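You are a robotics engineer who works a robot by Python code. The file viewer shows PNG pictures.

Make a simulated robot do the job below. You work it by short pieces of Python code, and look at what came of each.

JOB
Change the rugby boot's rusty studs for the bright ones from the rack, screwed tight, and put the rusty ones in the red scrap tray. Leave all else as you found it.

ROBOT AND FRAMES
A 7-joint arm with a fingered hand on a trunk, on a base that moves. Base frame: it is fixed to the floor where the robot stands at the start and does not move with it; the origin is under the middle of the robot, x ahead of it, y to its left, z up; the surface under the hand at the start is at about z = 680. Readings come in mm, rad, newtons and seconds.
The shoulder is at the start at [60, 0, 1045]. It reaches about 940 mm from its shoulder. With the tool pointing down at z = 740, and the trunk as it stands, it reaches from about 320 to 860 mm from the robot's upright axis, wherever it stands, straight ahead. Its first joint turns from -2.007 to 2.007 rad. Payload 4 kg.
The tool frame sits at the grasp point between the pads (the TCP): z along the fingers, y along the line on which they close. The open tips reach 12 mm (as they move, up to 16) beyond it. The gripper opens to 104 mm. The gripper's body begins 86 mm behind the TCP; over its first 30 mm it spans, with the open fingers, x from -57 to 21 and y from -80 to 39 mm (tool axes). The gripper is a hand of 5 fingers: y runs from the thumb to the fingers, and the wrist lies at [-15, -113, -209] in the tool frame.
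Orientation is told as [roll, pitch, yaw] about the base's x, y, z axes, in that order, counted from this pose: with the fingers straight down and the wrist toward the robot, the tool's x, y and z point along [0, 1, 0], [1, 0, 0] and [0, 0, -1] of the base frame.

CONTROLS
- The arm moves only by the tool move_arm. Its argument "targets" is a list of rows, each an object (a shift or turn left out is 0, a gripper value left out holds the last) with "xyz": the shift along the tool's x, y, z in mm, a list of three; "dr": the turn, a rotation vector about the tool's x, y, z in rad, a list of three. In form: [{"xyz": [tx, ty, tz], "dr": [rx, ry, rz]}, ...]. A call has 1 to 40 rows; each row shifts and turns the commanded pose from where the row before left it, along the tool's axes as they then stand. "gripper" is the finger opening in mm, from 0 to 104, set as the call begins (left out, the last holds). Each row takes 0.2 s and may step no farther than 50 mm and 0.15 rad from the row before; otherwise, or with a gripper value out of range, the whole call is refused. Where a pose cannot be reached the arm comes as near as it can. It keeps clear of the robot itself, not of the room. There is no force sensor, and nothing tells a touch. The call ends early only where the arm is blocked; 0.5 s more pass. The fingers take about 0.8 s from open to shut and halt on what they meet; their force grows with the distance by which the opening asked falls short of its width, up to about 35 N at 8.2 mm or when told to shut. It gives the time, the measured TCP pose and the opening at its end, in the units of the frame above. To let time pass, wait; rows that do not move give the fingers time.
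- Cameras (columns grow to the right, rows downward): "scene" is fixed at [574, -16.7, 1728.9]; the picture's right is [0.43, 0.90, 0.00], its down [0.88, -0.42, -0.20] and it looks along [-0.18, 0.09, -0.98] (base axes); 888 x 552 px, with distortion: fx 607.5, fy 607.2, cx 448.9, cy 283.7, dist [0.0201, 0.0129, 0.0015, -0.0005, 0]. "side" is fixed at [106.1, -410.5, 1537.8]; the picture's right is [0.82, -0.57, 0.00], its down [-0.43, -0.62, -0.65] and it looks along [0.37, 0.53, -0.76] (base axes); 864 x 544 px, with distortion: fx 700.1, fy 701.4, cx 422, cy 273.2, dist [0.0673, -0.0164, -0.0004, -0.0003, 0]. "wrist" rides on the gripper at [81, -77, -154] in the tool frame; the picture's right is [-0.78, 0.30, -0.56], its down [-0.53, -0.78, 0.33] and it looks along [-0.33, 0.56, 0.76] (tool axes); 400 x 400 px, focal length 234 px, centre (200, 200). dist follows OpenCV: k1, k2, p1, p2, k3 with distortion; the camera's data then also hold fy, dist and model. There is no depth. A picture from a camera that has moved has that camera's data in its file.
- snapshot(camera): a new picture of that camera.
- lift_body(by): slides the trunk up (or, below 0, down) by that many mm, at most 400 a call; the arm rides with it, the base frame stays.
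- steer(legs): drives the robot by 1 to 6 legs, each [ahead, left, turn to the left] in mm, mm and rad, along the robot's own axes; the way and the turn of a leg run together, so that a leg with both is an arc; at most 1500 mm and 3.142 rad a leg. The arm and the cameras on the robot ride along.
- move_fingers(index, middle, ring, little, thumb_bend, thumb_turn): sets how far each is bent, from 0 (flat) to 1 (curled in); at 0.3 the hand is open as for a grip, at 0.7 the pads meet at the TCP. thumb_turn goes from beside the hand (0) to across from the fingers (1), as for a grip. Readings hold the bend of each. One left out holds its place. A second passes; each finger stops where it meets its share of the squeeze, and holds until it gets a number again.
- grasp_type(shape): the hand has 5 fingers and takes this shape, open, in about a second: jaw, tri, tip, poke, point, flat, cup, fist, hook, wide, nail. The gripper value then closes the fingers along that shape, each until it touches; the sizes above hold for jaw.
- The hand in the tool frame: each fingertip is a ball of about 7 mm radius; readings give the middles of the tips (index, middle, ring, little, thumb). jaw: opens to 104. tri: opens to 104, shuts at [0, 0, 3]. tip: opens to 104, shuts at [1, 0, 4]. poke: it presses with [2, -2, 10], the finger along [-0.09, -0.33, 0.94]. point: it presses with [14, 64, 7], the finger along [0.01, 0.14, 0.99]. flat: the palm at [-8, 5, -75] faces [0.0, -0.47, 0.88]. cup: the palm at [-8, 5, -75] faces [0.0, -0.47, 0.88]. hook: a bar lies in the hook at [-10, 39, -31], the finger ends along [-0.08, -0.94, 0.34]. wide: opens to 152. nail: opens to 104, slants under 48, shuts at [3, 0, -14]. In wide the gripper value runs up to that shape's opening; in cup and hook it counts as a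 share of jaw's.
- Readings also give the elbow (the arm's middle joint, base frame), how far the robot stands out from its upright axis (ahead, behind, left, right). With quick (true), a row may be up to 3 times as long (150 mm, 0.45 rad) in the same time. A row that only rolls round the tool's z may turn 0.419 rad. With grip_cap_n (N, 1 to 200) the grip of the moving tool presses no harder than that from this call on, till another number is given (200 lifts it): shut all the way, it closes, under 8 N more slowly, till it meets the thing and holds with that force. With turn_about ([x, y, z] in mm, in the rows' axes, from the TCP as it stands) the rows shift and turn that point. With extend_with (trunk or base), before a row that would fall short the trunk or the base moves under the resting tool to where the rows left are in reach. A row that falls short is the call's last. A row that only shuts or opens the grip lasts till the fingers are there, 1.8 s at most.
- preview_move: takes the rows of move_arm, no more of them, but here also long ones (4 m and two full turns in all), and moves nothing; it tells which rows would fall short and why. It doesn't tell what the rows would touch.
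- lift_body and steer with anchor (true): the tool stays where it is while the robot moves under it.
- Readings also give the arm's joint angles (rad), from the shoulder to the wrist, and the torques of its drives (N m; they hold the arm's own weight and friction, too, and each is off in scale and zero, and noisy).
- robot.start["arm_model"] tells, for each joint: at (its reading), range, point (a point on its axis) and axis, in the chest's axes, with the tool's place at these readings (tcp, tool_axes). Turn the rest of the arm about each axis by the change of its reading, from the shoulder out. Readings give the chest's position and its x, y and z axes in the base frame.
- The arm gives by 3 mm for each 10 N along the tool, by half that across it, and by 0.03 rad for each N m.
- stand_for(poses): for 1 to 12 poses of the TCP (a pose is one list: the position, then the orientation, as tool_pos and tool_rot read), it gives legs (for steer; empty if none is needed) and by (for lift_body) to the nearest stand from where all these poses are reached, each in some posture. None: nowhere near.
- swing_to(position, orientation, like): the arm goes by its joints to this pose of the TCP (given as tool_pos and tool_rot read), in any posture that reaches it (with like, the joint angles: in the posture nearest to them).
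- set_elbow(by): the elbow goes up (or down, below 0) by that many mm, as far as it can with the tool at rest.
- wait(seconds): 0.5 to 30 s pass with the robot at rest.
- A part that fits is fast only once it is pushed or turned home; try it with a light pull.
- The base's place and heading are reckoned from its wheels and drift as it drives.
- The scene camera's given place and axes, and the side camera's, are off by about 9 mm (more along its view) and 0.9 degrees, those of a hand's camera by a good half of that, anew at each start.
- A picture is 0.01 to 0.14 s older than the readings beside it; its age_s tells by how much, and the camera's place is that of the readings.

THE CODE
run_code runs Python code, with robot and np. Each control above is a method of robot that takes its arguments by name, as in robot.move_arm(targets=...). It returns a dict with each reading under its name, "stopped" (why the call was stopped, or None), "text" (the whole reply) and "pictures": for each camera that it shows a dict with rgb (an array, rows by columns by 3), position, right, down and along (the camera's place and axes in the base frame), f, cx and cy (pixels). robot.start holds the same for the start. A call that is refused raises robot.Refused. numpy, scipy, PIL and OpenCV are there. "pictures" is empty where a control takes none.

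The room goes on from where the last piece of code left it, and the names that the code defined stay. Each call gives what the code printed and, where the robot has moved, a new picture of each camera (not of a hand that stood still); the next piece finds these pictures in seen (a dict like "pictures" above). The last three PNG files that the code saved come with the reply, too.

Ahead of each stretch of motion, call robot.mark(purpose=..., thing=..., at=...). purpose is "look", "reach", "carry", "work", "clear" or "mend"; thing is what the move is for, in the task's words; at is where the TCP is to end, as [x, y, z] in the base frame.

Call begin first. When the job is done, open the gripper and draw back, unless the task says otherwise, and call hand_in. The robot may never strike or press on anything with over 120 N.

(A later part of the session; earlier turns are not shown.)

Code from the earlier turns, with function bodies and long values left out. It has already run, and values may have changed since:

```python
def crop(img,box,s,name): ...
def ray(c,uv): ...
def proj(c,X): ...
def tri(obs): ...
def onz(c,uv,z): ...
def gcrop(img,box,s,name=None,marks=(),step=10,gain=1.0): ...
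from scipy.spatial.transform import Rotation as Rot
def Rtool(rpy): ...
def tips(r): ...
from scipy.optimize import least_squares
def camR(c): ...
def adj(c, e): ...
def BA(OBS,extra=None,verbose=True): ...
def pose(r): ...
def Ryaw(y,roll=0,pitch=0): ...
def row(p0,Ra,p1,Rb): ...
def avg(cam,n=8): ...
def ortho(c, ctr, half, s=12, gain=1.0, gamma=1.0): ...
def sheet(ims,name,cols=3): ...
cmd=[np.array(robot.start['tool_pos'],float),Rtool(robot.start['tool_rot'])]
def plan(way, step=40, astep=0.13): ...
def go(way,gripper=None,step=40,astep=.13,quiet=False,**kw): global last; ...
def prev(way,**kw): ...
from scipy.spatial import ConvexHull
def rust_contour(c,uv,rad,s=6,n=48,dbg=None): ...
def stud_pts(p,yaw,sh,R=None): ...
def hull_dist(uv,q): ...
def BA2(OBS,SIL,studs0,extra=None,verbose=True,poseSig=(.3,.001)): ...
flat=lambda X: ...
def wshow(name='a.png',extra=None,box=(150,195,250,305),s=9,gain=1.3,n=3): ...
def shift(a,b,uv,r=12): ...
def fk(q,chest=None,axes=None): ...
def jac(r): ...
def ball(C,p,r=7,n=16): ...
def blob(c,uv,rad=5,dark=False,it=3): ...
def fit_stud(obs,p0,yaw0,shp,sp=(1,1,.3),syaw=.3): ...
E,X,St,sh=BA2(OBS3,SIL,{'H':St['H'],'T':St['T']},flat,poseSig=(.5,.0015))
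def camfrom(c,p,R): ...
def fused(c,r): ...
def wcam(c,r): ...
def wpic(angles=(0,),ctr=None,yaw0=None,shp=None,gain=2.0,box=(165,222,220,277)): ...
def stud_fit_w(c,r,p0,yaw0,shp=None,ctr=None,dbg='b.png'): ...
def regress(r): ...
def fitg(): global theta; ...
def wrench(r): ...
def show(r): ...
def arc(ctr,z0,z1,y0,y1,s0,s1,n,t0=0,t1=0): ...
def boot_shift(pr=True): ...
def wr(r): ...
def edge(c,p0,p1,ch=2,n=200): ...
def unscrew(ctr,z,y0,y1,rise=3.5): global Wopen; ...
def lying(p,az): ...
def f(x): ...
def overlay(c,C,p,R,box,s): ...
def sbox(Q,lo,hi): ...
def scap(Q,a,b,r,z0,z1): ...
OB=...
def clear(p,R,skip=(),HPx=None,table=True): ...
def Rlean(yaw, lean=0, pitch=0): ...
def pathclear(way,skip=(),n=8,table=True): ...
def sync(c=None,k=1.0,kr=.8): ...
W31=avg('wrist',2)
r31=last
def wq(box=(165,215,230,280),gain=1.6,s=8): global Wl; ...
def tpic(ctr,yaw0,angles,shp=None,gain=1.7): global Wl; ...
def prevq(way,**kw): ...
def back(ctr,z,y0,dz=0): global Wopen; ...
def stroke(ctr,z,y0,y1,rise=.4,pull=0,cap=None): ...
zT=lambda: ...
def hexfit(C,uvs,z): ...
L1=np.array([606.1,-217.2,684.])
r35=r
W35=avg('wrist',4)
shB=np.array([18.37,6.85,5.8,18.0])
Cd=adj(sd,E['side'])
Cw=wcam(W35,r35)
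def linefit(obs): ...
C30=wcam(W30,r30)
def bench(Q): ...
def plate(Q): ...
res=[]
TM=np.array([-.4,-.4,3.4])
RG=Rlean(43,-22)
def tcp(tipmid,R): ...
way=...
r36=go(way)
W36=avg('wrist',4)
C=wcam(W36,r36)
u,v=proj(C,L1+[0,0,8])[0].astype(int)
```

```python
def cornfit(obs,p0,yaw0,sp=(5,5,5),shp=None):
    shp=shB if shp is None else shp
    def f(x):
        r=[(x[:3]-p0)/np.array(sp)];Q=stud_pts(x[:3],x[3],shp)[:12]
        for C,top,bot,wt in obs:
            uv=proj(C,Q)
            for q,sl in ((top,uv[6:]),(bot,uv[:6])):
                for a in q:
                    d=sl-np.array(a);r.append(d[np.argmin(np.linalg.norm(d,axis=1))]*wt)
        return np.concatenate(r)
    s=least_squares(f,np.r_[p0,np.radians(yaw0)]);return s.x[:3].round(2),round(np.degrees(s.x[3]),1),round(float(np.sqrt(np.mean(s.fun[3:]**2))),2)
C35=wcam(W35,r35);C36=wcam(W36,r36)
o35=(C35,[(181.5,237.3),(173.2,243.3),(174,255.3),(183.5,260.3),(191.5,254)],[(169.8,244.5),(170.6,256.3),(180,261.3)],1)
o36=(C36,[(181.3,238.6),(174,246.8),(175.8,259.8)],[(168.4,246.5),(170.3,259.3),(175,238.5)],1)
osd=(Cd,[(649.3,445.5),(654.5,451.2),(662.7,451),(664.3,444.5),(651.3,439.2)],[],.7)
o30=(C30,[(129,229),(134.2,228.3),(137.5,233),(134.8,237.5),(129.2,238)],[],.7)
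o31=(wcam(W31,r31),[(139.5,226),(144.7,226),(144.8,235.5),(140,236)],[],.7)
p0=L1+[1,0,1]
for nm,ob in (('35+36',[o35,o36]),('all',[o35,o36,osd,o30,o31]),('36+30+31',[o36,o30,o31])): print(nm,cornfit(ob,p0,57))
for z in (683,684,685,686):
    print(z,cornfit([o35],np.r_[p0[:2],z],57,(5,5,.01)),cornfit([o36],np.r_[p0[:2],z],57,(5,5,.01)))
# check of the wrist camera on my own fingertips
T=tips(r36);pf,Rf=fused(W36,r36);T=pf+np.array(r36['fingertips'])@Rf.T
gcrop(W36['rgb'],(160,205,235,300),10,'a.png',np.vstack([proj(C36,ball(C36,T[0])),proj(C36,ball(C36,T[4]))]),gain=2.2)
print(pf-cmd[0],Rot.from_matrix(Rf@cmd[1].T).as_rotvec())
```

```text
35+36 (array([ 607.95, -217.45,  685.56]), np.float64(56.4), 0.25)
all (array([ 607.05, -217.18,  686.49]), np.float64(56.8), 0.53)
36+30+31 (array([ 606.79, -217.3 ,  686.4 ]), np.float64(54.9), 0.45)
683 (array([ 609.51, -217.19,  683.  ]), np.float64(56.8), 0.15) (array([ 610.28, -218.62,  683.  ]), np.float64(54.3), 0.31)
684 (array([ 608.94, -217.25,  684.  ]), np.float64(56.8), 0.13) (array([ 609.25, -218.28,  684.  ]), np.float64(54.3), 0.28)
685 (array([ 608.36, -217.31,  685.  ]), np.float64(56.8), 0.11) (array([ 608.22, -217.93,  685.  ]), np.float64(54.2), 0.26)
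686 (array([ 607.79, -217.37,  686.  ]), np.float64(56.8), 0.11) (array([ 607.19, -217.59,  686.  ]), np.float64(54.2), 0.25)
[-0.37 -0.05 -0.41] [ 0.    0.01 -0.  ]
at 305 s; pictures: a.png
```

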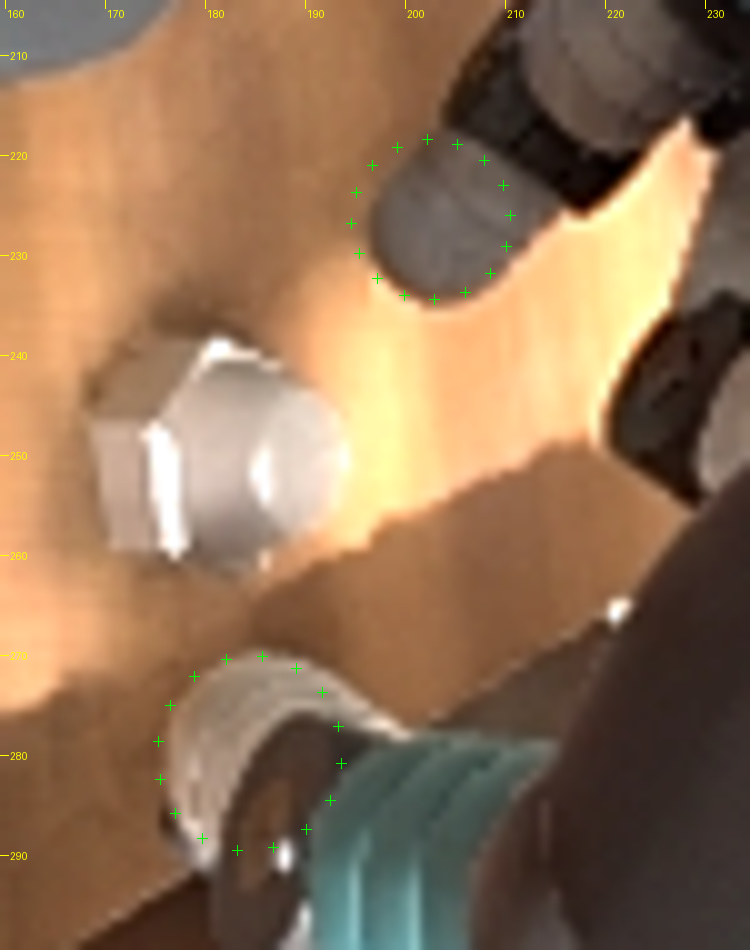

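```python
sync(W36,k=.7,kr=.6)
L1=np.array([607.0,-217.4,685.2])
RG=Rlean(44,-22)
g=tcp(L1+[0,0,3.4],RG)
way=[(g+[0,0,8],RG,12),(g,RG,8)]
pathclear(way)
robot.mark(purpose='reach',thing='bright stud by the toe',at=list(g))
r37=go(way)
W37=avg('wrist',4);C37=wcam(W37,r37)
pf,Rf=fused(W37,r37);T=pf+np.array(r37['fingertips'])@Rf.T;print('tipmid',(T[0]+T[4])/2,T[0],T[4])
box=(170,215,220,285)
sheet([gcrop(W37['rgb'],box,12,None,gain=2.0),gcrop(W37['rgb'],box,12,None,np.vstack([proj(C37,stud_pts(L1,np.radians(56),shB)[:12]),proj(C37,ball(C37,T[0])),proj(C37,ball(C37,T[4]))]),gain=2.0)],'a.png')
```

```text
sync [-0.37 -0.05 -0.41] [ 1.4  6.7 -3.6]
  seg [ 606. -216.  700.] (np.float64(0.12), ('post2', (10.3, 4)))
  seg [ 606. -216.  692.] (np.float64(1.0), ('plate', (7.8, 1)))
t 305.8 pos [604.8, -215.4, 692.2] yaw 43.9 w 33.7 stop None
  meas-cmd(tool) [ 1.   -0.59 -1.05] [-0.8 -3.5 -1.9] tips [-0.2, 23.8, 4.0] [-1.2, -25.1, 3.2]
   F(tool) [ 1.5 -0.   3.5]  Tz(up) 0.00 res [ 0.2  0.3  0.3 -0.1 -0.2  0.   0. ] q [0.993, 1.269, 0.66, 1.513, 0.447, 0.11, -2.208]
wrist diff 9.871004166666667
tipmid [ 606.68 -217.26  688.82] [ 624.11 -200.11  688.28] [ 589.25 -234.41  689.35]
at 306 s; pictures: scene, wrist, side, a.png
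```

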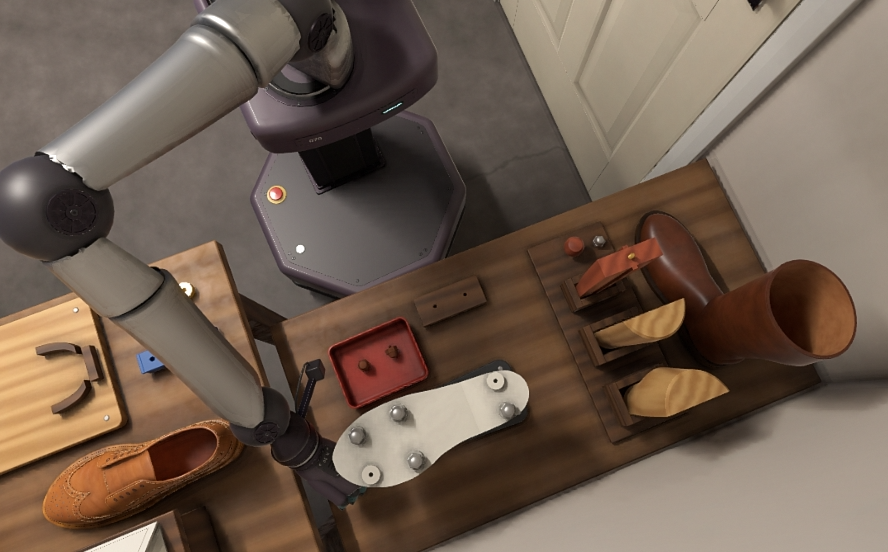

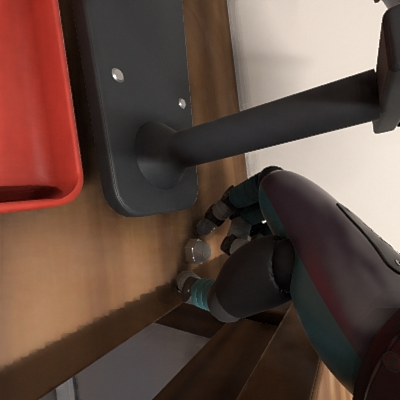

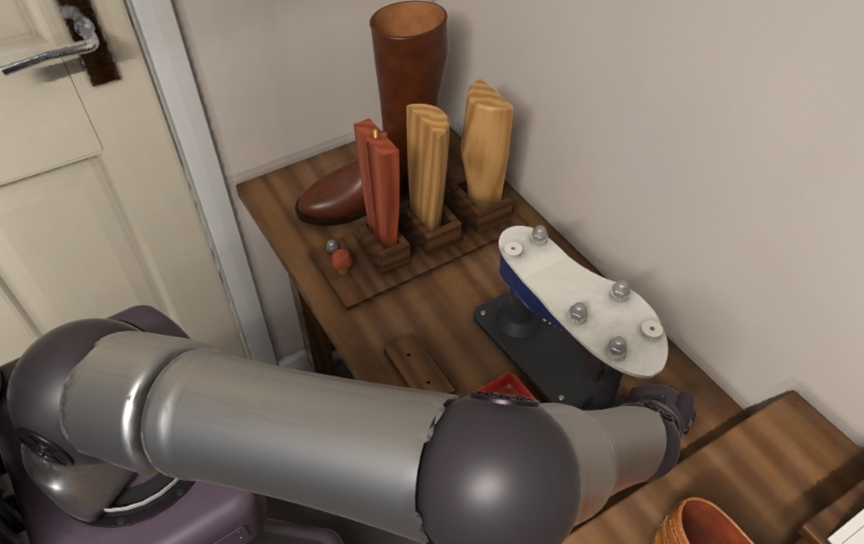

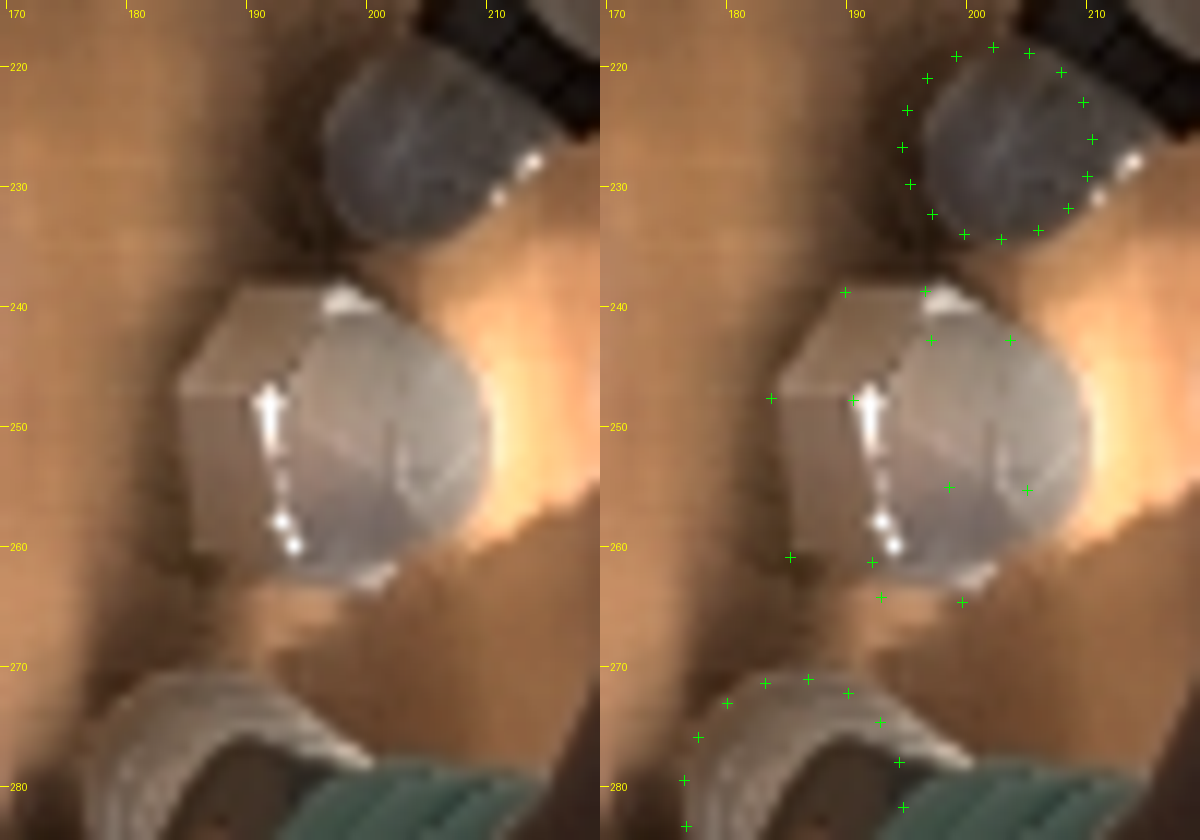

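```python
r38=go([(cmd[0],cmd[1])],gripper=0,grip_cap_n=4)
W38=avg('wrist',4);C38=wcam(W38,r38)
pf,Rf=fused(W38,r38);T=pf+np.array(r38['fingertips'])@Rf.T;print('tipmid',(T[0]+T[4])/2,T[0],T[4],np.linalg.norm(T[0]-T[4]))
sheet([gcrop(W37['rgb'],box,12,None,gain=2.0),gcrop(W38['rgb'],box,12,None,gain=2.0)],'a.png')
```

```text
t 306.7 pos [606.2, -214.8, 693.7] yaw 43.9 w 15.2 stop None
  meas-cmd(tool) [-0.07  0.84 -2.23] [ 0.6 -5.  -2. ] tips [-0.3, 15.4, 4.9] [-0.1, -16.8, 3.3]
   F(tool) [ 2.3 -2.7  5.1]  Tz(up) 0.09 res [ 0.4  0.6  0.5  0.1 -0.1 -0.   0. ] q [0.993, 1.269, 0.661, 1.513, 0.447, 0.112, -2.208]
wrist diff 4.512645833333333
tipmid [ 607.14 -216.91  690.04] [ 619.03 -206.04  689.4 ] [ 595.25 -227.78  690.67] 32.24034739266938
at 307 s; pictures: scene, wrist, side, a.png
```

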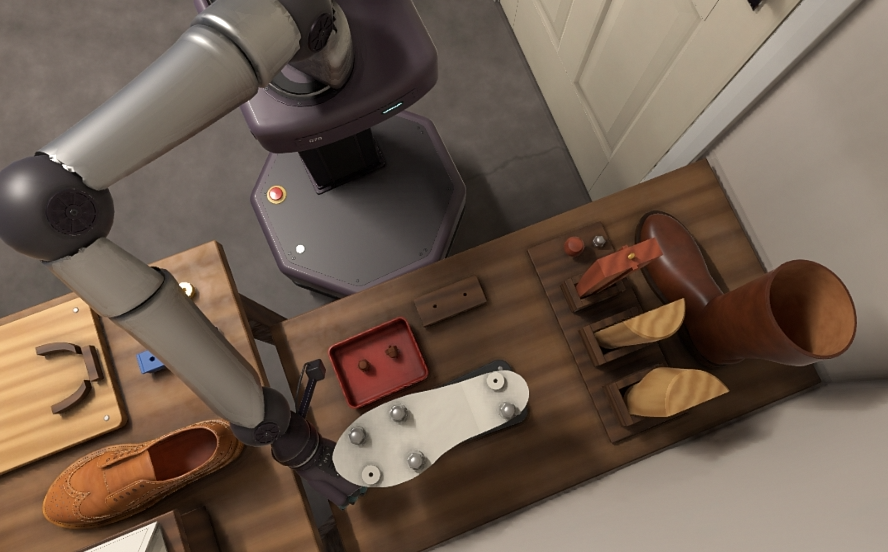

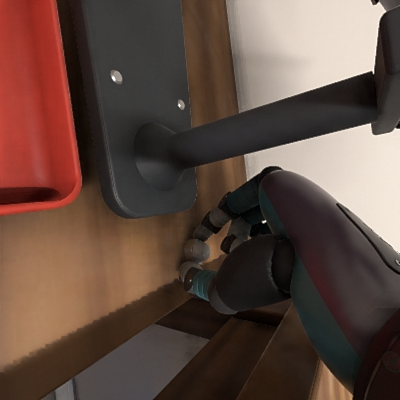

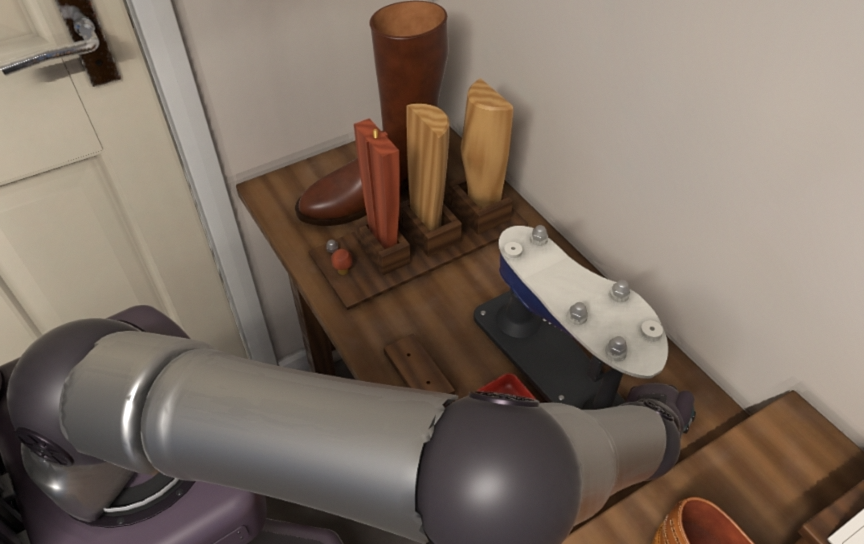

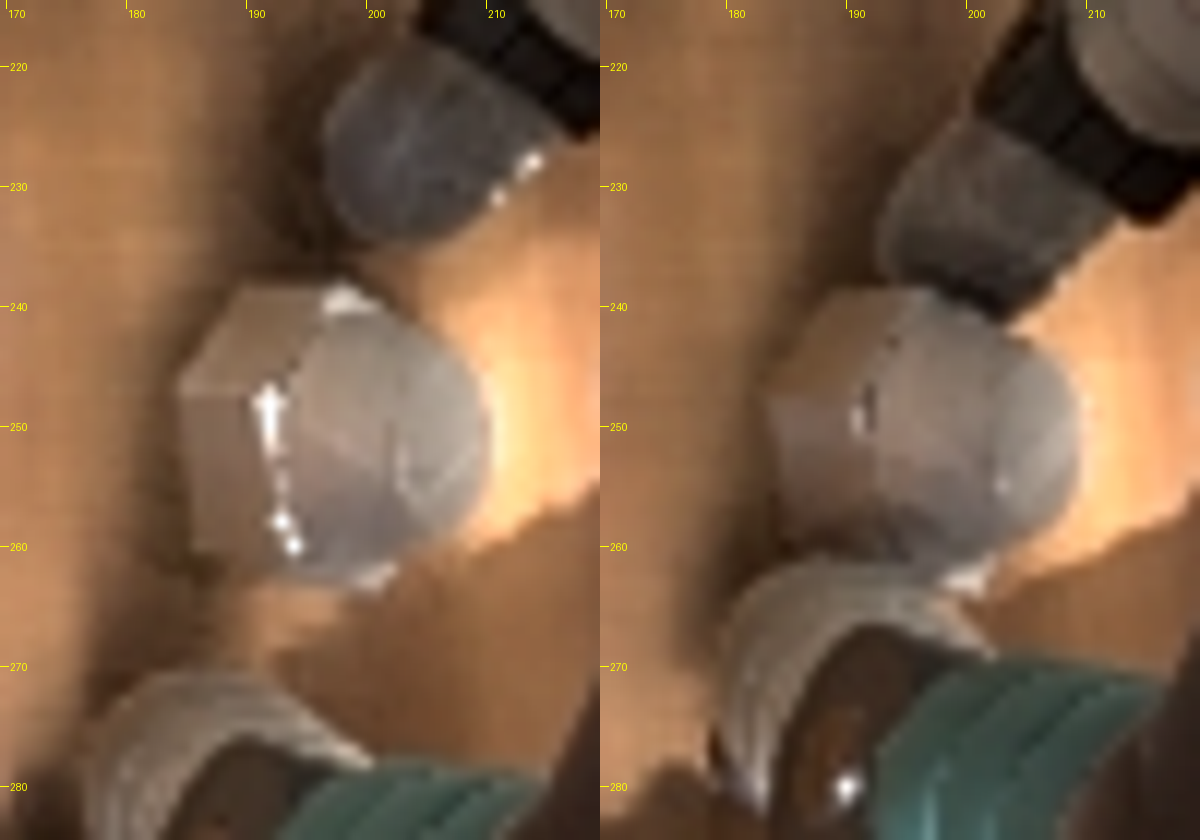

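```python
p0=cmd[0].copy()
Tk3=np.array([608.8,-148.7,873.3])
def RL(y,l=-22): return Rlean(y,l)
way=[(p0+[0,0,16],RL(44),8),((585,-217,722),RL(42),25),((520,-208,750),RL(38),35),((480,-195,800),RL(36)),((480,-190,870),RL(38)),((525,-185,925),RL(42)),((585,-160,925),RL(45)),(tcp(Tk3+[0,0,22],RL(45)),RL(45),20)]
pathclear(way);prevq(way)
def arcL(ctr,z0,z1,y0,y1,n,off,lean=-22):
    # ctr: axis of the socket, z: height of the stud's hex base, off: stud base in the tool frame
    out=[]
    for i in range(1,n+1):
        t=i/n;R=Rlean(y0+(y1-y0)*t,lean)
        out.append((np.array([ctr[0],ctr[1],z0+(z1-z0)*t])-R@off,R,50,.15))
    return out
off=RL(44).T@(np.array([607,-217.4,685.2])-pf);print(off)
w2=arcL(Tk3,877.3,877,45,-75,15,off)
pathclear(way[-1:]+w2[::2],n=2);prevq(way+w2[2::3],step=200,astep=1)
```

```text
seg [ 606. -216.  708.] (np.float64(0.12), ('plate', (8.9, 1)))
  seg [ 585 -217  722] (np.float64(0.5), ('post2', (9.3, 4)))
  seg [ 520 -208  750] (np.float64(0.75), ('bar', (6.6, 4)))
  seg [ 480 -195  800] (np.float64(0.62), ('bar', (9.6, 2)))
  seg [ 480 -190  870] (np.float64(0.25), ('toe', (17.8, 2)))
  seg [ 525 -185  925] (np.float64(0.62), ('studs', (17.8, 1)))
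  seg [ 585 -160  925] (np.float64(0.38), ('studs', (19.4, 0)))
  seg [ 608. -147.  898.] (np.float64(1.0), ('studs', (15.6, 1)))
17 every row is in reach
[ 1.36 -1.13  8.68]
  seg [ 608. -147.  898.] (np.float64(0.5), ('toe', (-25.2, 4)))
  seg [ 609. -146.  886.] (np.float64(1.0), ('toe', (5.1, 0)))
  seg [ 609. -146.  886.] (np.float64(1.0), ('studs', (3.1, 23)))
  seg [ 610. -147.  886.] (np.float64(0.5), ('studs', (2.4, 23)))
  seg [ 610. -147.  886.] (np.float64(0.5), ('studs', (4.6, 23)))
  seg [ 611. -147.  886.] (np.float64(0.5), ('toe', (4.9, 0)))
  seg [ 611. -148.  886.] (np.float64(0.5), ('toe', (4.9, 0)))
  seg [ 611. -149.  886.] (np.float64(0.5), ('toe', (4.8, 0)))
  seg [ 611. -149.  886.] (np.float64(0.5), ('toe', (4.8, 0)))
28 every row is in reach
at 307 s; pictures: scene, wrist, side
```

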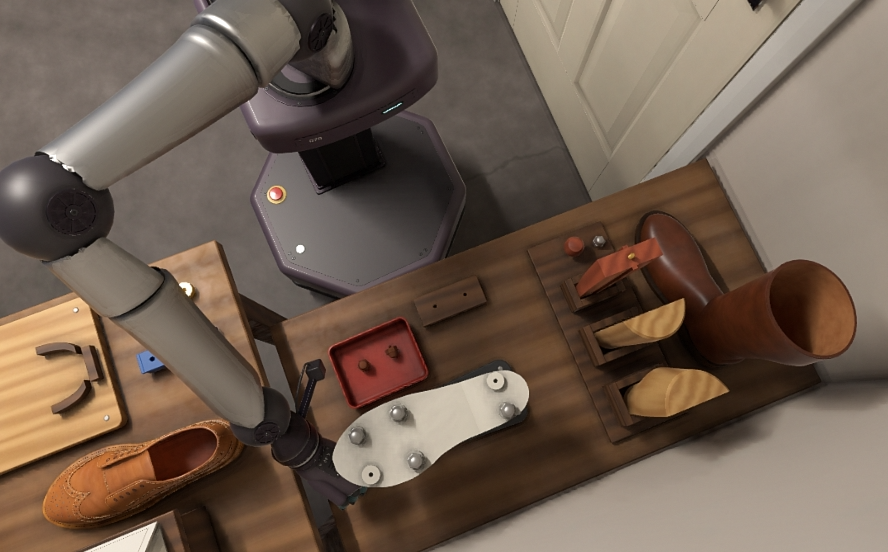

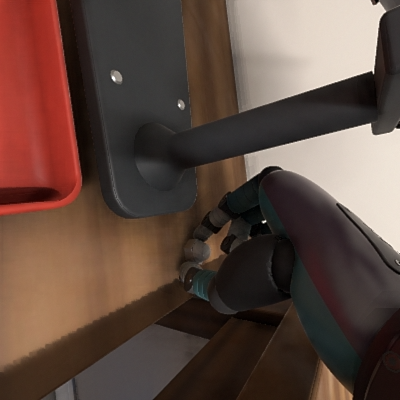

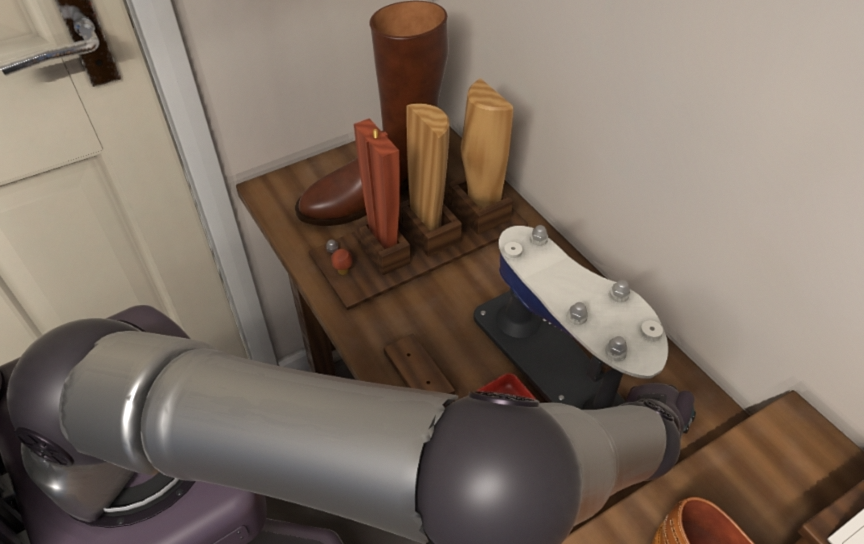

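```python
w0=[(p0+[0,0,16],RL(44),8)]
w1=[((585,-218,718),RL(41),25),((520,-211,735),RL(36),35),((474,-198,775),RL(34),35),((478,-190,865),RL(38)),((525,-185,925),RL(42)),((585,-160,925),RL(45)),(tcp(Tk3+[0,0,26],RL(45)),RL(45),20)]
pathclear(w0+w1)
worst=min(clear(np.array(a[0],float),a[1])[0][1][0] for a in w0+w1);print(worst)
robot.mark(purpose='carry',thing='bright stud to the toe socket',at=list(w1[-1][0]))
r39=go(w0);W39=dict(robot.snapshot(camera='wrist')['pictures']['wrist'])
ft=np.array(r39['fingertips']);sep=np.linalg.norm(ft[0]-ft[4]);print('sep',sep)
sheet([gcrop(W38['rgb'],box,10,None,gain=2.0),gcrop(W39['rgb'],box,10,None,gain=2.0)],'a.png')
```

```text
seg [ 606. -216.  708.] (np.float64(0.12), ('plate', (8.9, 1)))
  seg [ 585 -218  718] (np.float64(0.5), ('post2', (9.7, 4)))
  seg [ 520 -211  735] (np.float64(0.25), ('post2', (11.1, 3)))
  seg [ 474 -198  775] (np.float64(0.12), ('bar', (19.8, 4)))
  seg [ 478 -190  865] (np.float64(0.75), ('toe', (20.7, 2)))
  seg [ 525 -185  925] (np.float64(0.62), ('studs', (17.2, 1)))
  seg [ 585 -160  925] (np.float64(0.38), ('studs', (19.4, 0)))
  seg [ 608. -147.  902.] (np.float64(1.0), ('studs', (17.5, 1)))
10.8
t 307.7 pos [604.9, -216.1, 706.6] yaw 43.9 w 11.8 stop None
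  meas-cmd(tool) [ 1.07 -1.01  0.65] [-0.1 -2.8 -1.9] tips [0.4, 12.4, 5.7] [1.1, -16.4, 3.2]
   F(tool) [ 0.4  0.1 -0.6]  Tz(up) -0.06 res [-0.6 -0.7 -0.5 -0.  -0.1 -0.   0. ] q [0.99, 1.225, 0.654, 1.534, 0.452, 0.124, -2.183]
sep 28.9167771371569
at 308 s; pictures: scene, wrist, side, a.png
```

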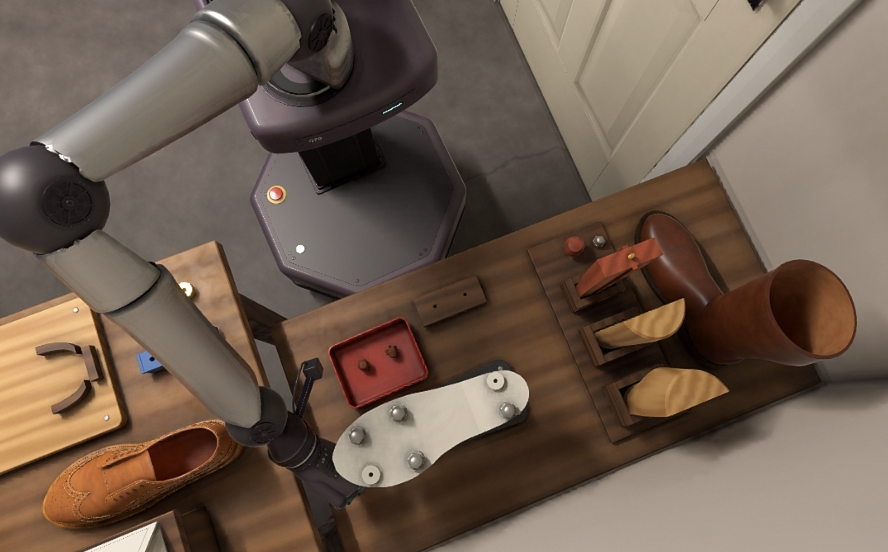

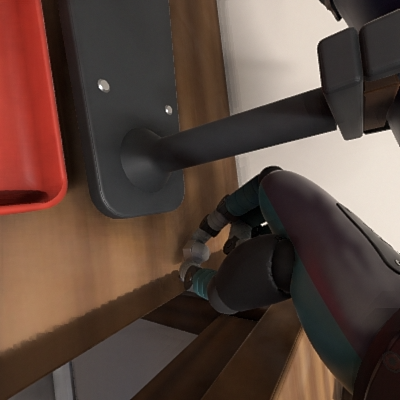

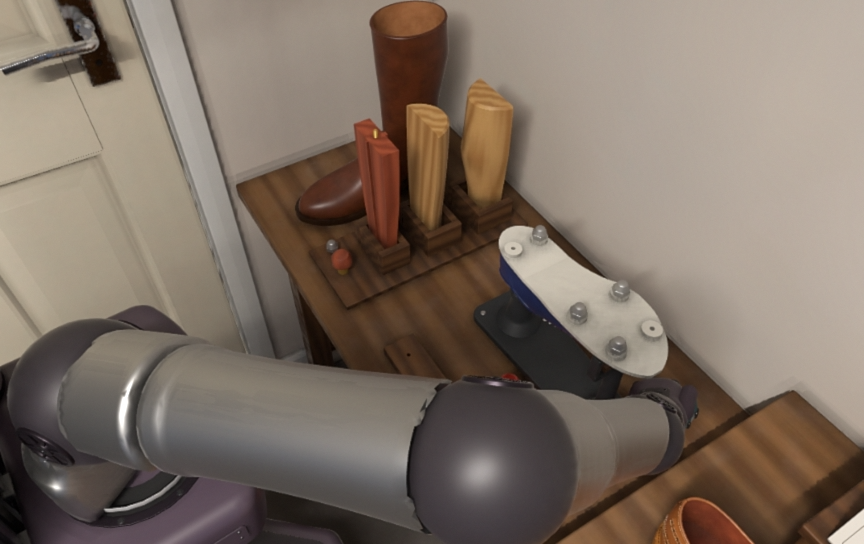

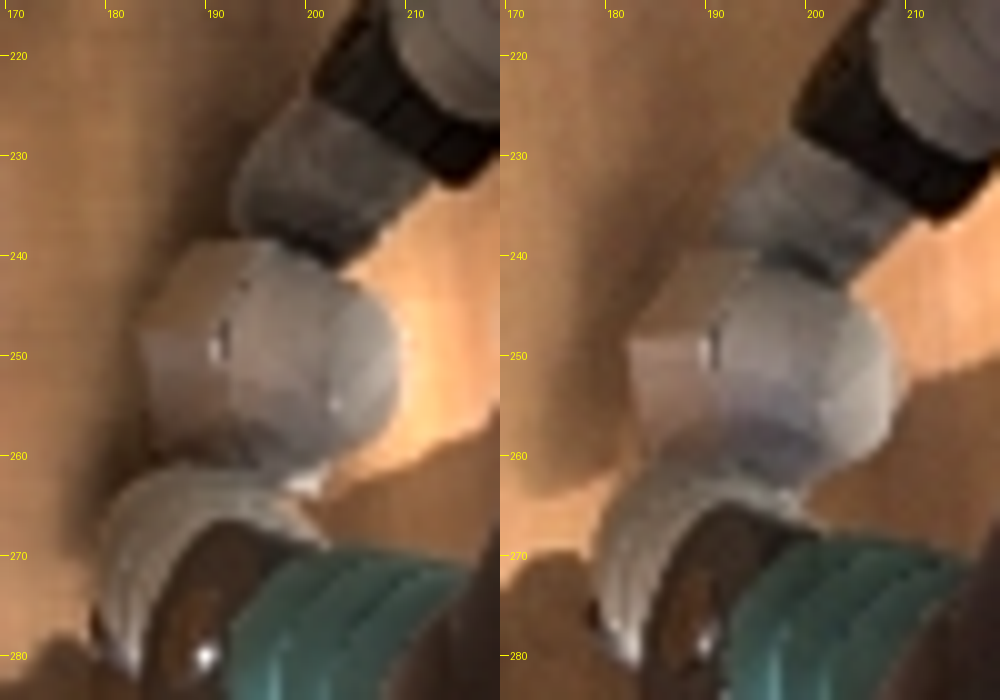

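```python
r40=go(w1);print(r40['text'][:150])
W40=avg('wrist',4);C40=wcam(W40,r40)
sc=avg('scene',6);sd=avg('side',6);Cs=adj(sc,E['scene']);Cd=adj(sd,E['side'])
pf,Rf=fused(W40,r40);sb=pf+Rf@off;print(sb)
ims=[gcrop(W40['rgb'],(155,222,220,287),9,None,gain=1.5)]
for C in (Cs,Cd):
    u,v=proj(C,Tk3+[0,0,15])[0].astype(int);ims.append(gcrop(C['rgb'],(u-32,v-32,u+33,v+33),9,None,proj(C,[Tk3,sb]),gain=1.2))
sheet(ims,'a.png')
```

```text
t 311.0 pos [606.9, -148.2, 903.2] yaw 45.0 w 11.7 stop None
  meas-cmd(tool) [-0.29 -1.39 -0.85] [-0.   1.4 -0.4] tips [-0.4, 13.8, 4.6] [0.4, -16.9, 2.3]
   F(tool) [0.2 0.7 1. ]  Tz(up) 0.05 res [ 0.1 -0.1  0.1  0.2  0.  -0.  -0. ] q [0.834, 0.67, 0.576, 1.7, 0.471, 0.337, -1.78]
clock: 311.0
tool_pos: [606.9, -148.2, 903.2]
tool_rot: [-0.383, 0.001, 0.785]
gripper_width: 11.7
shape: tip
bend: [0.64, 0.97, 0.99, 1.0, 0.64, 1.0]
wrist diff 5.146604166666667
scene diff 0.8000323693258475
side diff 0.8395416326252724
[ 607.94 -149.96  894.82]
at 311 s; pictures: scene, wrist, side, a.png
```

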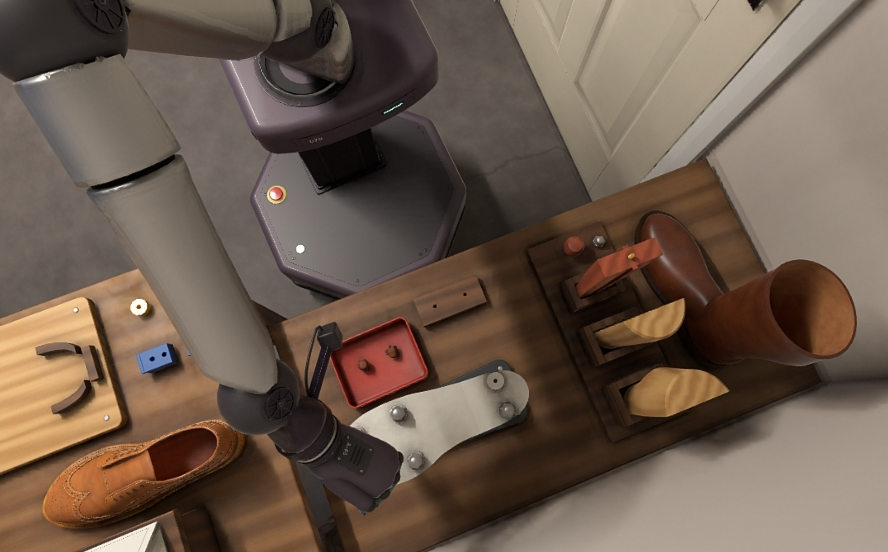

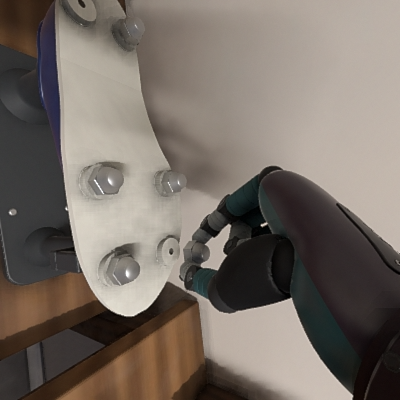

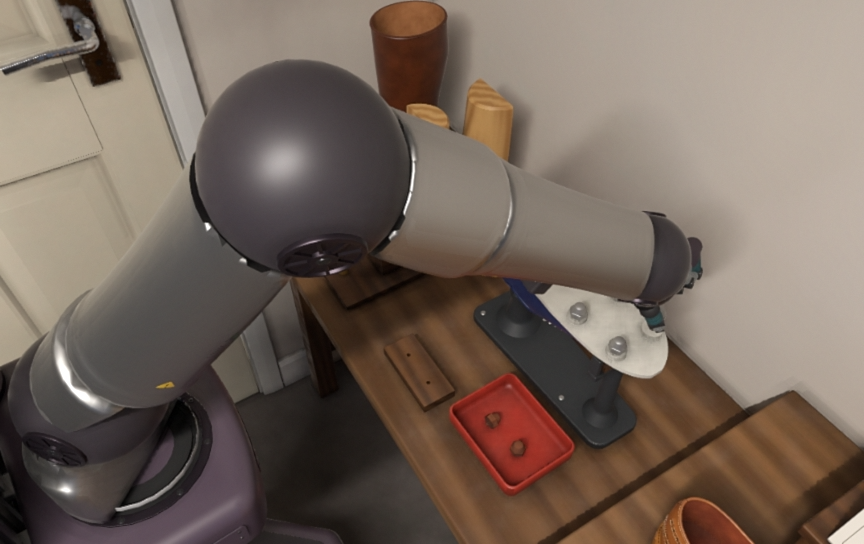

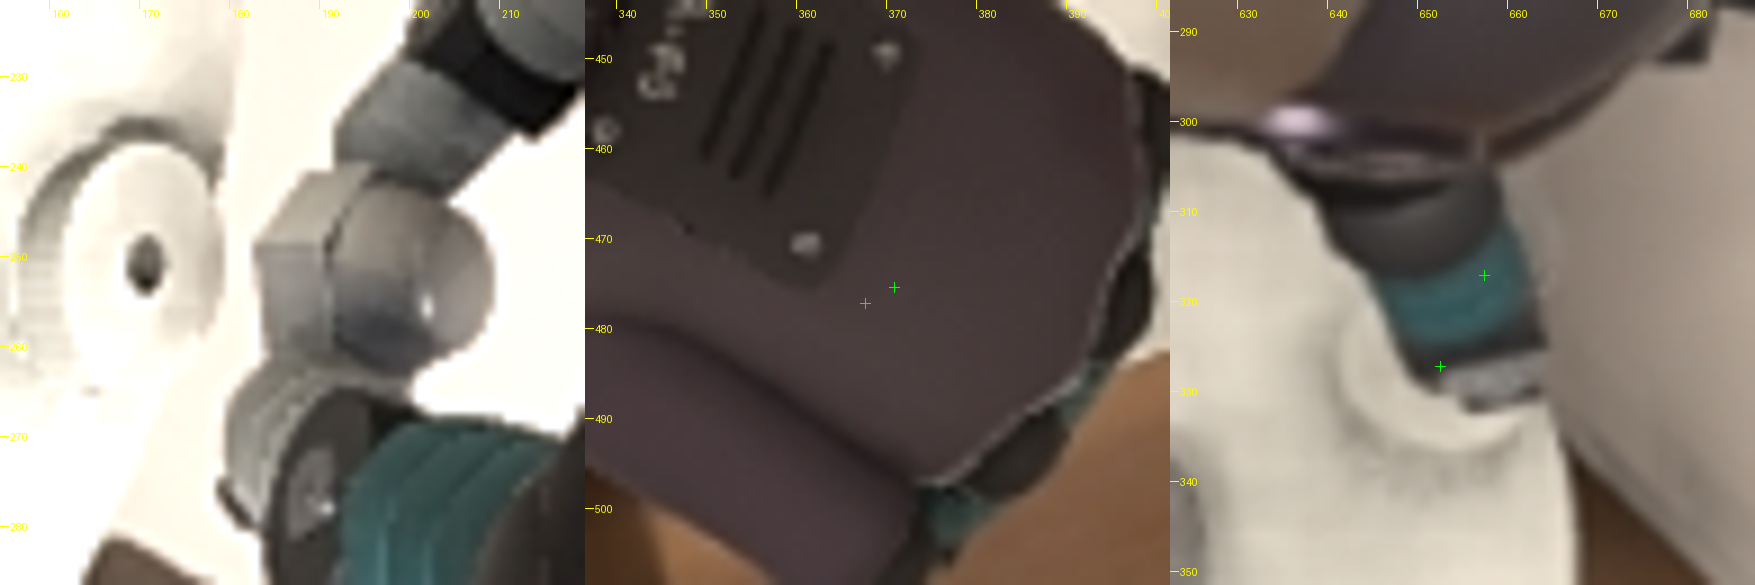

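```python
W40=avg('wrist',10);C40=wcam(W40,r40)
h=blob(W40,(170.6,251),5,dark=True);print(h,onz(C40,h,873.3),proj(C40,Tk3))
b2=(178,234,214,270)
sheet([gcrop(W37['rgb'],b2,22,None,gain=2.2,step=2),gcrop(W40['rgb'],b2,22,None,gain=1.35,step=2)],'a.png')
```

```text
wrist diff 6.213764583333333
[170.74 251.02] [ 608.61 -149.83  873.3 ] [[170.69 249.72]]
at 311 s; pictures: a.png
```

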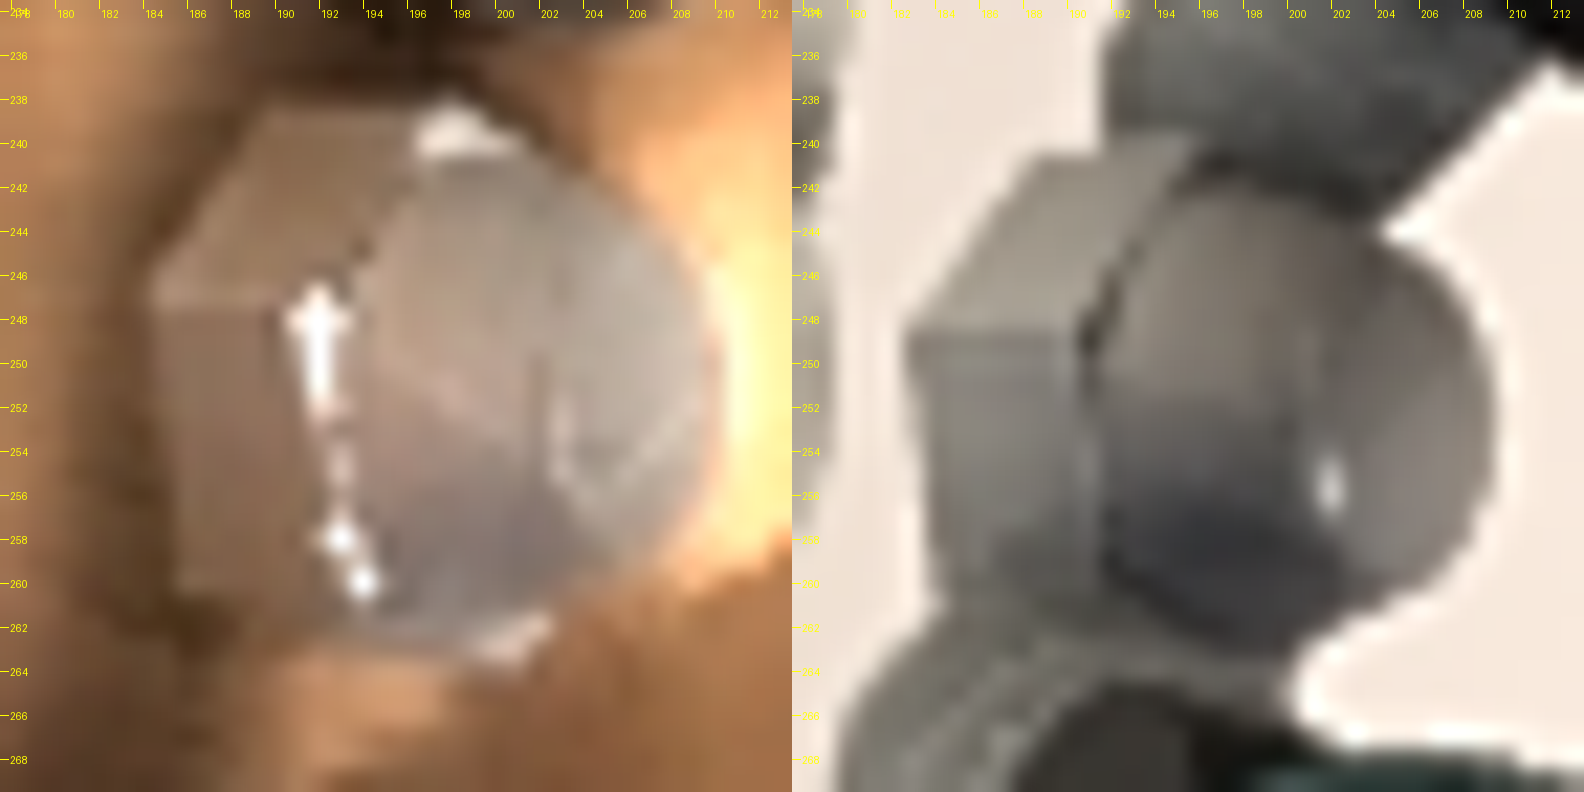

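```python
from scipy.ndimage import map_coordinates
def radial_edges(img,ctr,angs,r0,r1,ch=None):
    g=img.astype(float);g=g.mean(2) if ch is None else g@np.array(ch);out=[]
    for a in np.radians(angs):
        rr=np.arange(r0,r1,.1);x=ctr[0]+rr*np.cos(a);y=ctr[1]+rr*np.sin(a)
        v=map_coordinates(g,[y,x],order=3);d=np.abs(np.gradient(v));i=d.argmax()
        lo,hi=max(i-8,0),min(i+9,len(rr));wt=np.clip(d[lo:hi]-.5*d[i],0,None);r=(rr[lo:hi]*wt).sum()/wt.sum()
        out.append((ctr[0]+r*np.cos(a),ctr[1]+r*np.sin(a)))
    return np.array(out)
def bstud(p,yaw,s,R=None):
    af,h1,r2,h2,hc=s
    Q=stud_pts(np.zeros(3),yaw,(af,h1,r2,h2))
    b=np.linspace(0,2*np.pi,32,endpoint=False)
    cap=[np.c_[r2*np.cos(t)*np.cos(b),r2*np.cos(t)*np.sin(b),np.full(32,h2+hc*np.sin(t))] for t in np.radians([0,15,30,45,60,75,90])]
    Q=np.vstack([Q[:12]]+cap)
    return (Q if R is None else Q@R.T)+p
e35=radial_edges(W35['rgb'],(185,248),np.arange(-60,30,8),4,11)
e36=radial_edges(W36['rgb'],(186,251),np.arange(-50,56,8),4,11)
e37=radial_edges(W37['rgb'],(202,251),np.arange(-50,50,8),5,12)
e40=np.vstack([radial_edges(W40['rgb'],(201,252),np.arange(-50,80,8),5,13),radial_edges(W40['rgb'],(194,252),np.r_[np.arange(142,186,6),np.arange(202,240,6),248,252],7,16)])
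def cres(C,Q,top,bot):
    uv=proj(C,Q[:12]);r=[]
    for q,sl in ((top,uv[6:]),(bot,uv[:6])):
        for a in q:
            d=sl-np.array(a);r.append(d[np.argmin(np.linalg.norm(d,axis=1))])
    return np.concatenate(r)
o37=(C37,[(196.9,238.1),(190.8,247.2)],[(183.9,247.0),(189.6,238.2),(185.5,260.6)],1)
def f(x):
    s=(18.37,6.85,*x[:3]);r=[]
    for k,(o,e) in enumerate(((o35,e35),(o36,e36),(o37,e37))):
        dp=x[7+3*k:10+3*k];Q=bstud(x[3:6]+dp,x[6],s)
        r+=[cres(o[0],Q,o[1],o[2]),hull_dist(proj(o[0],Q),e),dp/.6*.3]
    return np.concatenate(r)
s=least_squares(f,np.r_[6,15,4,L1,np.radians(56),np.zeros(9)],loss='soft_l1',f_scale=.4);print(s.x.round(2),np.sqrt(np.mean(s.fun**2)))
sB=(18.37,6.85,*s.x[:3])
def inhand(c,r,e,top,bot,yaw0,base0,tsig=.15):
    C=wcam(c,r);pf,Rf=fused(c,r)
    def f(x):
        R=Rot.from_rotvec([x[4],x[5],0]).as_matrix();Q=bstud(x[:3],x[3],sB,R)
        dep=(x[:3]-base0)@((base0-C['position'])/np.linalg.norm(base0-C['position']))
        return np.concatenate([cres(C,Q,top,bot)/.4 if len(top)+len(bot) else [],hull_dist(proj(C,Q),e)/.3,[dep/.1],x[4:6]/tsig])
    s=least_squares(f,np.r_[base0,np.radians(yaw0),0,0],loss='soft_l1');x=s.x
    R=Rot.from_rotvec([x[4],x[5],0]).as_matrix()
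    print('base',x[:3].round(2),'yaw',np.degrees(x[3]).round(1),'axis',R[:,2].round(3),'rms',np.sqrt(np.mean(s.fun**2)).round(2),'base in tool',(Rf.T@(x[:3]-pf)).round(2),'hexmid in tool',(Rf.T@(x[:3]+3.4*R[:,2]-pf)).round(2))
    return x,R
pf37,Rf37=fused(W37,r37)
x37,_=inhand(W37,r37,e37,o37[1],o37[2],56,L1)
pf,Rf=fused(W40,r40)
x40,R40=inhand(W40,r40,e40,[(195.6,239.6),(190.2,248.7)],[(182.3,248.6),(188.2,240.3)],57,pf+Rf@(off+[.3,-.7,.3]))
print(r39['fingertips'][0],r39['fingertips'][4],r40['fingertips'][0],r40['fingertips'][4])
Q=bstud(x40[:3],x40[3],sB,R40);uv=proj(C40,Q)
sheet([gcrop(W40['rgb'],b2,22,None,e40,gain=1.35,step=2),gcrop(W40['rgb'],b2,22,None,np.vstack([uv[:12],uv[ConvexHull(uv).vertices]]),gain=1.35,step=2)],'a.png')
```

```text
[   6.71   13.54    2.27  607.52 -217.29  685.53    0.98    0.44   -0.09   -0.01    0.11   -0.19    0.01   -0.51    0.31    0.06] 0.5654106631205643
base [ 607.31 -217.2   685.51] yaw 55.3 axis [-0.02  0.01  1.  ] rms 1.49 base in tool [ 0.19 -0.16  6.81] hexmid in tool [-1.02 -0.18  3.63]
base [ 608.46 -150.9   896.04] yaw 55.8 axis [-0.06  0.08  0.99] rms 2.6 base in tool [-0.05 -1.42  7.93] hexmid in tool [-1.02 -1.37  4.67]
[0.4, 12.4, 5.7] [1.1, -16.4, 3.2] [-0.4, 13.8, 4.6] [0.4, -16.9, 2.3]
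at 311 s; pictures: a.png
```

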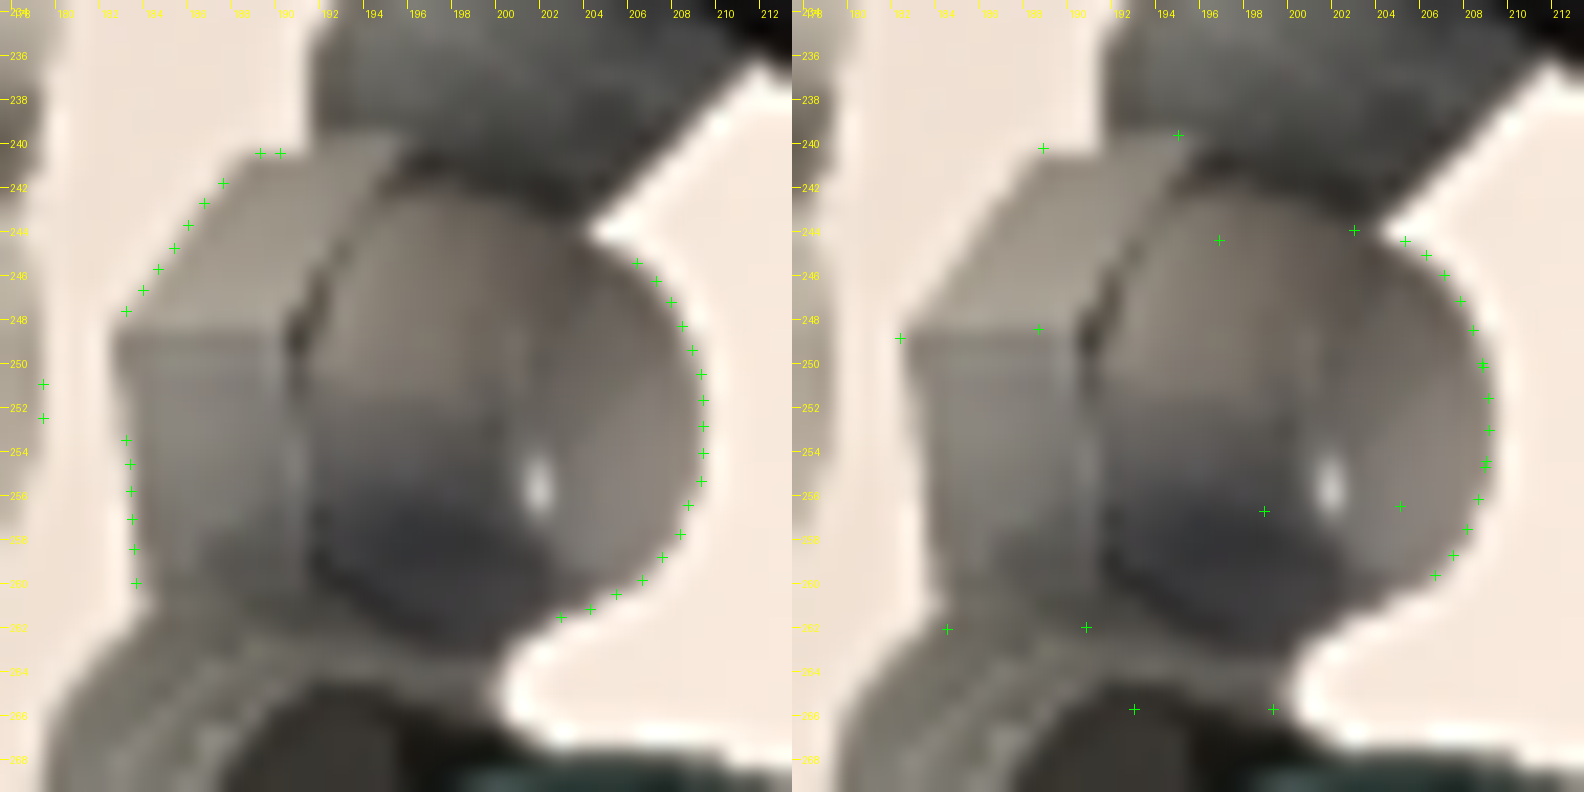

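```python
off=np.array([0.1,-1.4,7.9])
hole=onz(C40,h,873.3);sb=pf+Rf@off
ctr=cmd[0]+cmd[1]@off+(hole-sb)     # the hole, in the frame of my commands
print(hole,sb,ctr)
zs=ctr[2]
robot.mark(purpose='carry',thing='bright stud into the toe socket',at=list(ctr+[0,0,3]-RL(45)@off))
r41=go([(ctr+[0,0,9]-RL(45)@off,RL(45),8),(ctr+[0,0,3.2]-RL(45)@off,RL(45),3)])
W41=avg('wrist',6);C41=wcam(W41,r41);pf,Rf=fused(W41,r41);print(pf+Rf@off)
def ring(c,r,n=24):
    t=np.linspace(0,2*np.pi,n,endpoint=False);return np.array(c)+r*np.c_[np.cos(t),np.sin(t),0*t]
b3=(165,228,217,276)
sheet([gcrop(W40['rgb'],(150,228,215,276),14,None,proj(C40,ring(hole,12.3)),gain=1.2,step=5),gcrop(W41['rgb'],(150,228,215,276),14,None,proj(C41,ring(hole,12.3)),gain=1.2,step=5)],'a.png')
```

```text
[ 608.61 -149.83  873.3 ] [ 608.37 -150.77  896.02] [ 609.2  -149.32  872.23]
t 312.0 pos [608.9, -145.9, 885.6] yaw 44.9 w 12.3 stop None
  meas-cmd(tool) [-1.27  0.8  -2.52] [-0.7  0.7 -1.4] tips [-0.4, 13.8, 4.6] [0.4, -16.9, 2.3]
   F(tool) [1.5 0.7 4.8]  Tz(up) 0.04 res [ 0.2  0.2  0.4  0.  -0.1 -0.   0. ] q [0.841, 0.716, 0.593, 1.709, 0.468, 0.288, -1.806]
wrist diff 2.372625
[ 609.76 -148.77  877.16]
at 312 s; pictures: scene, wrist, side, a.png
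```

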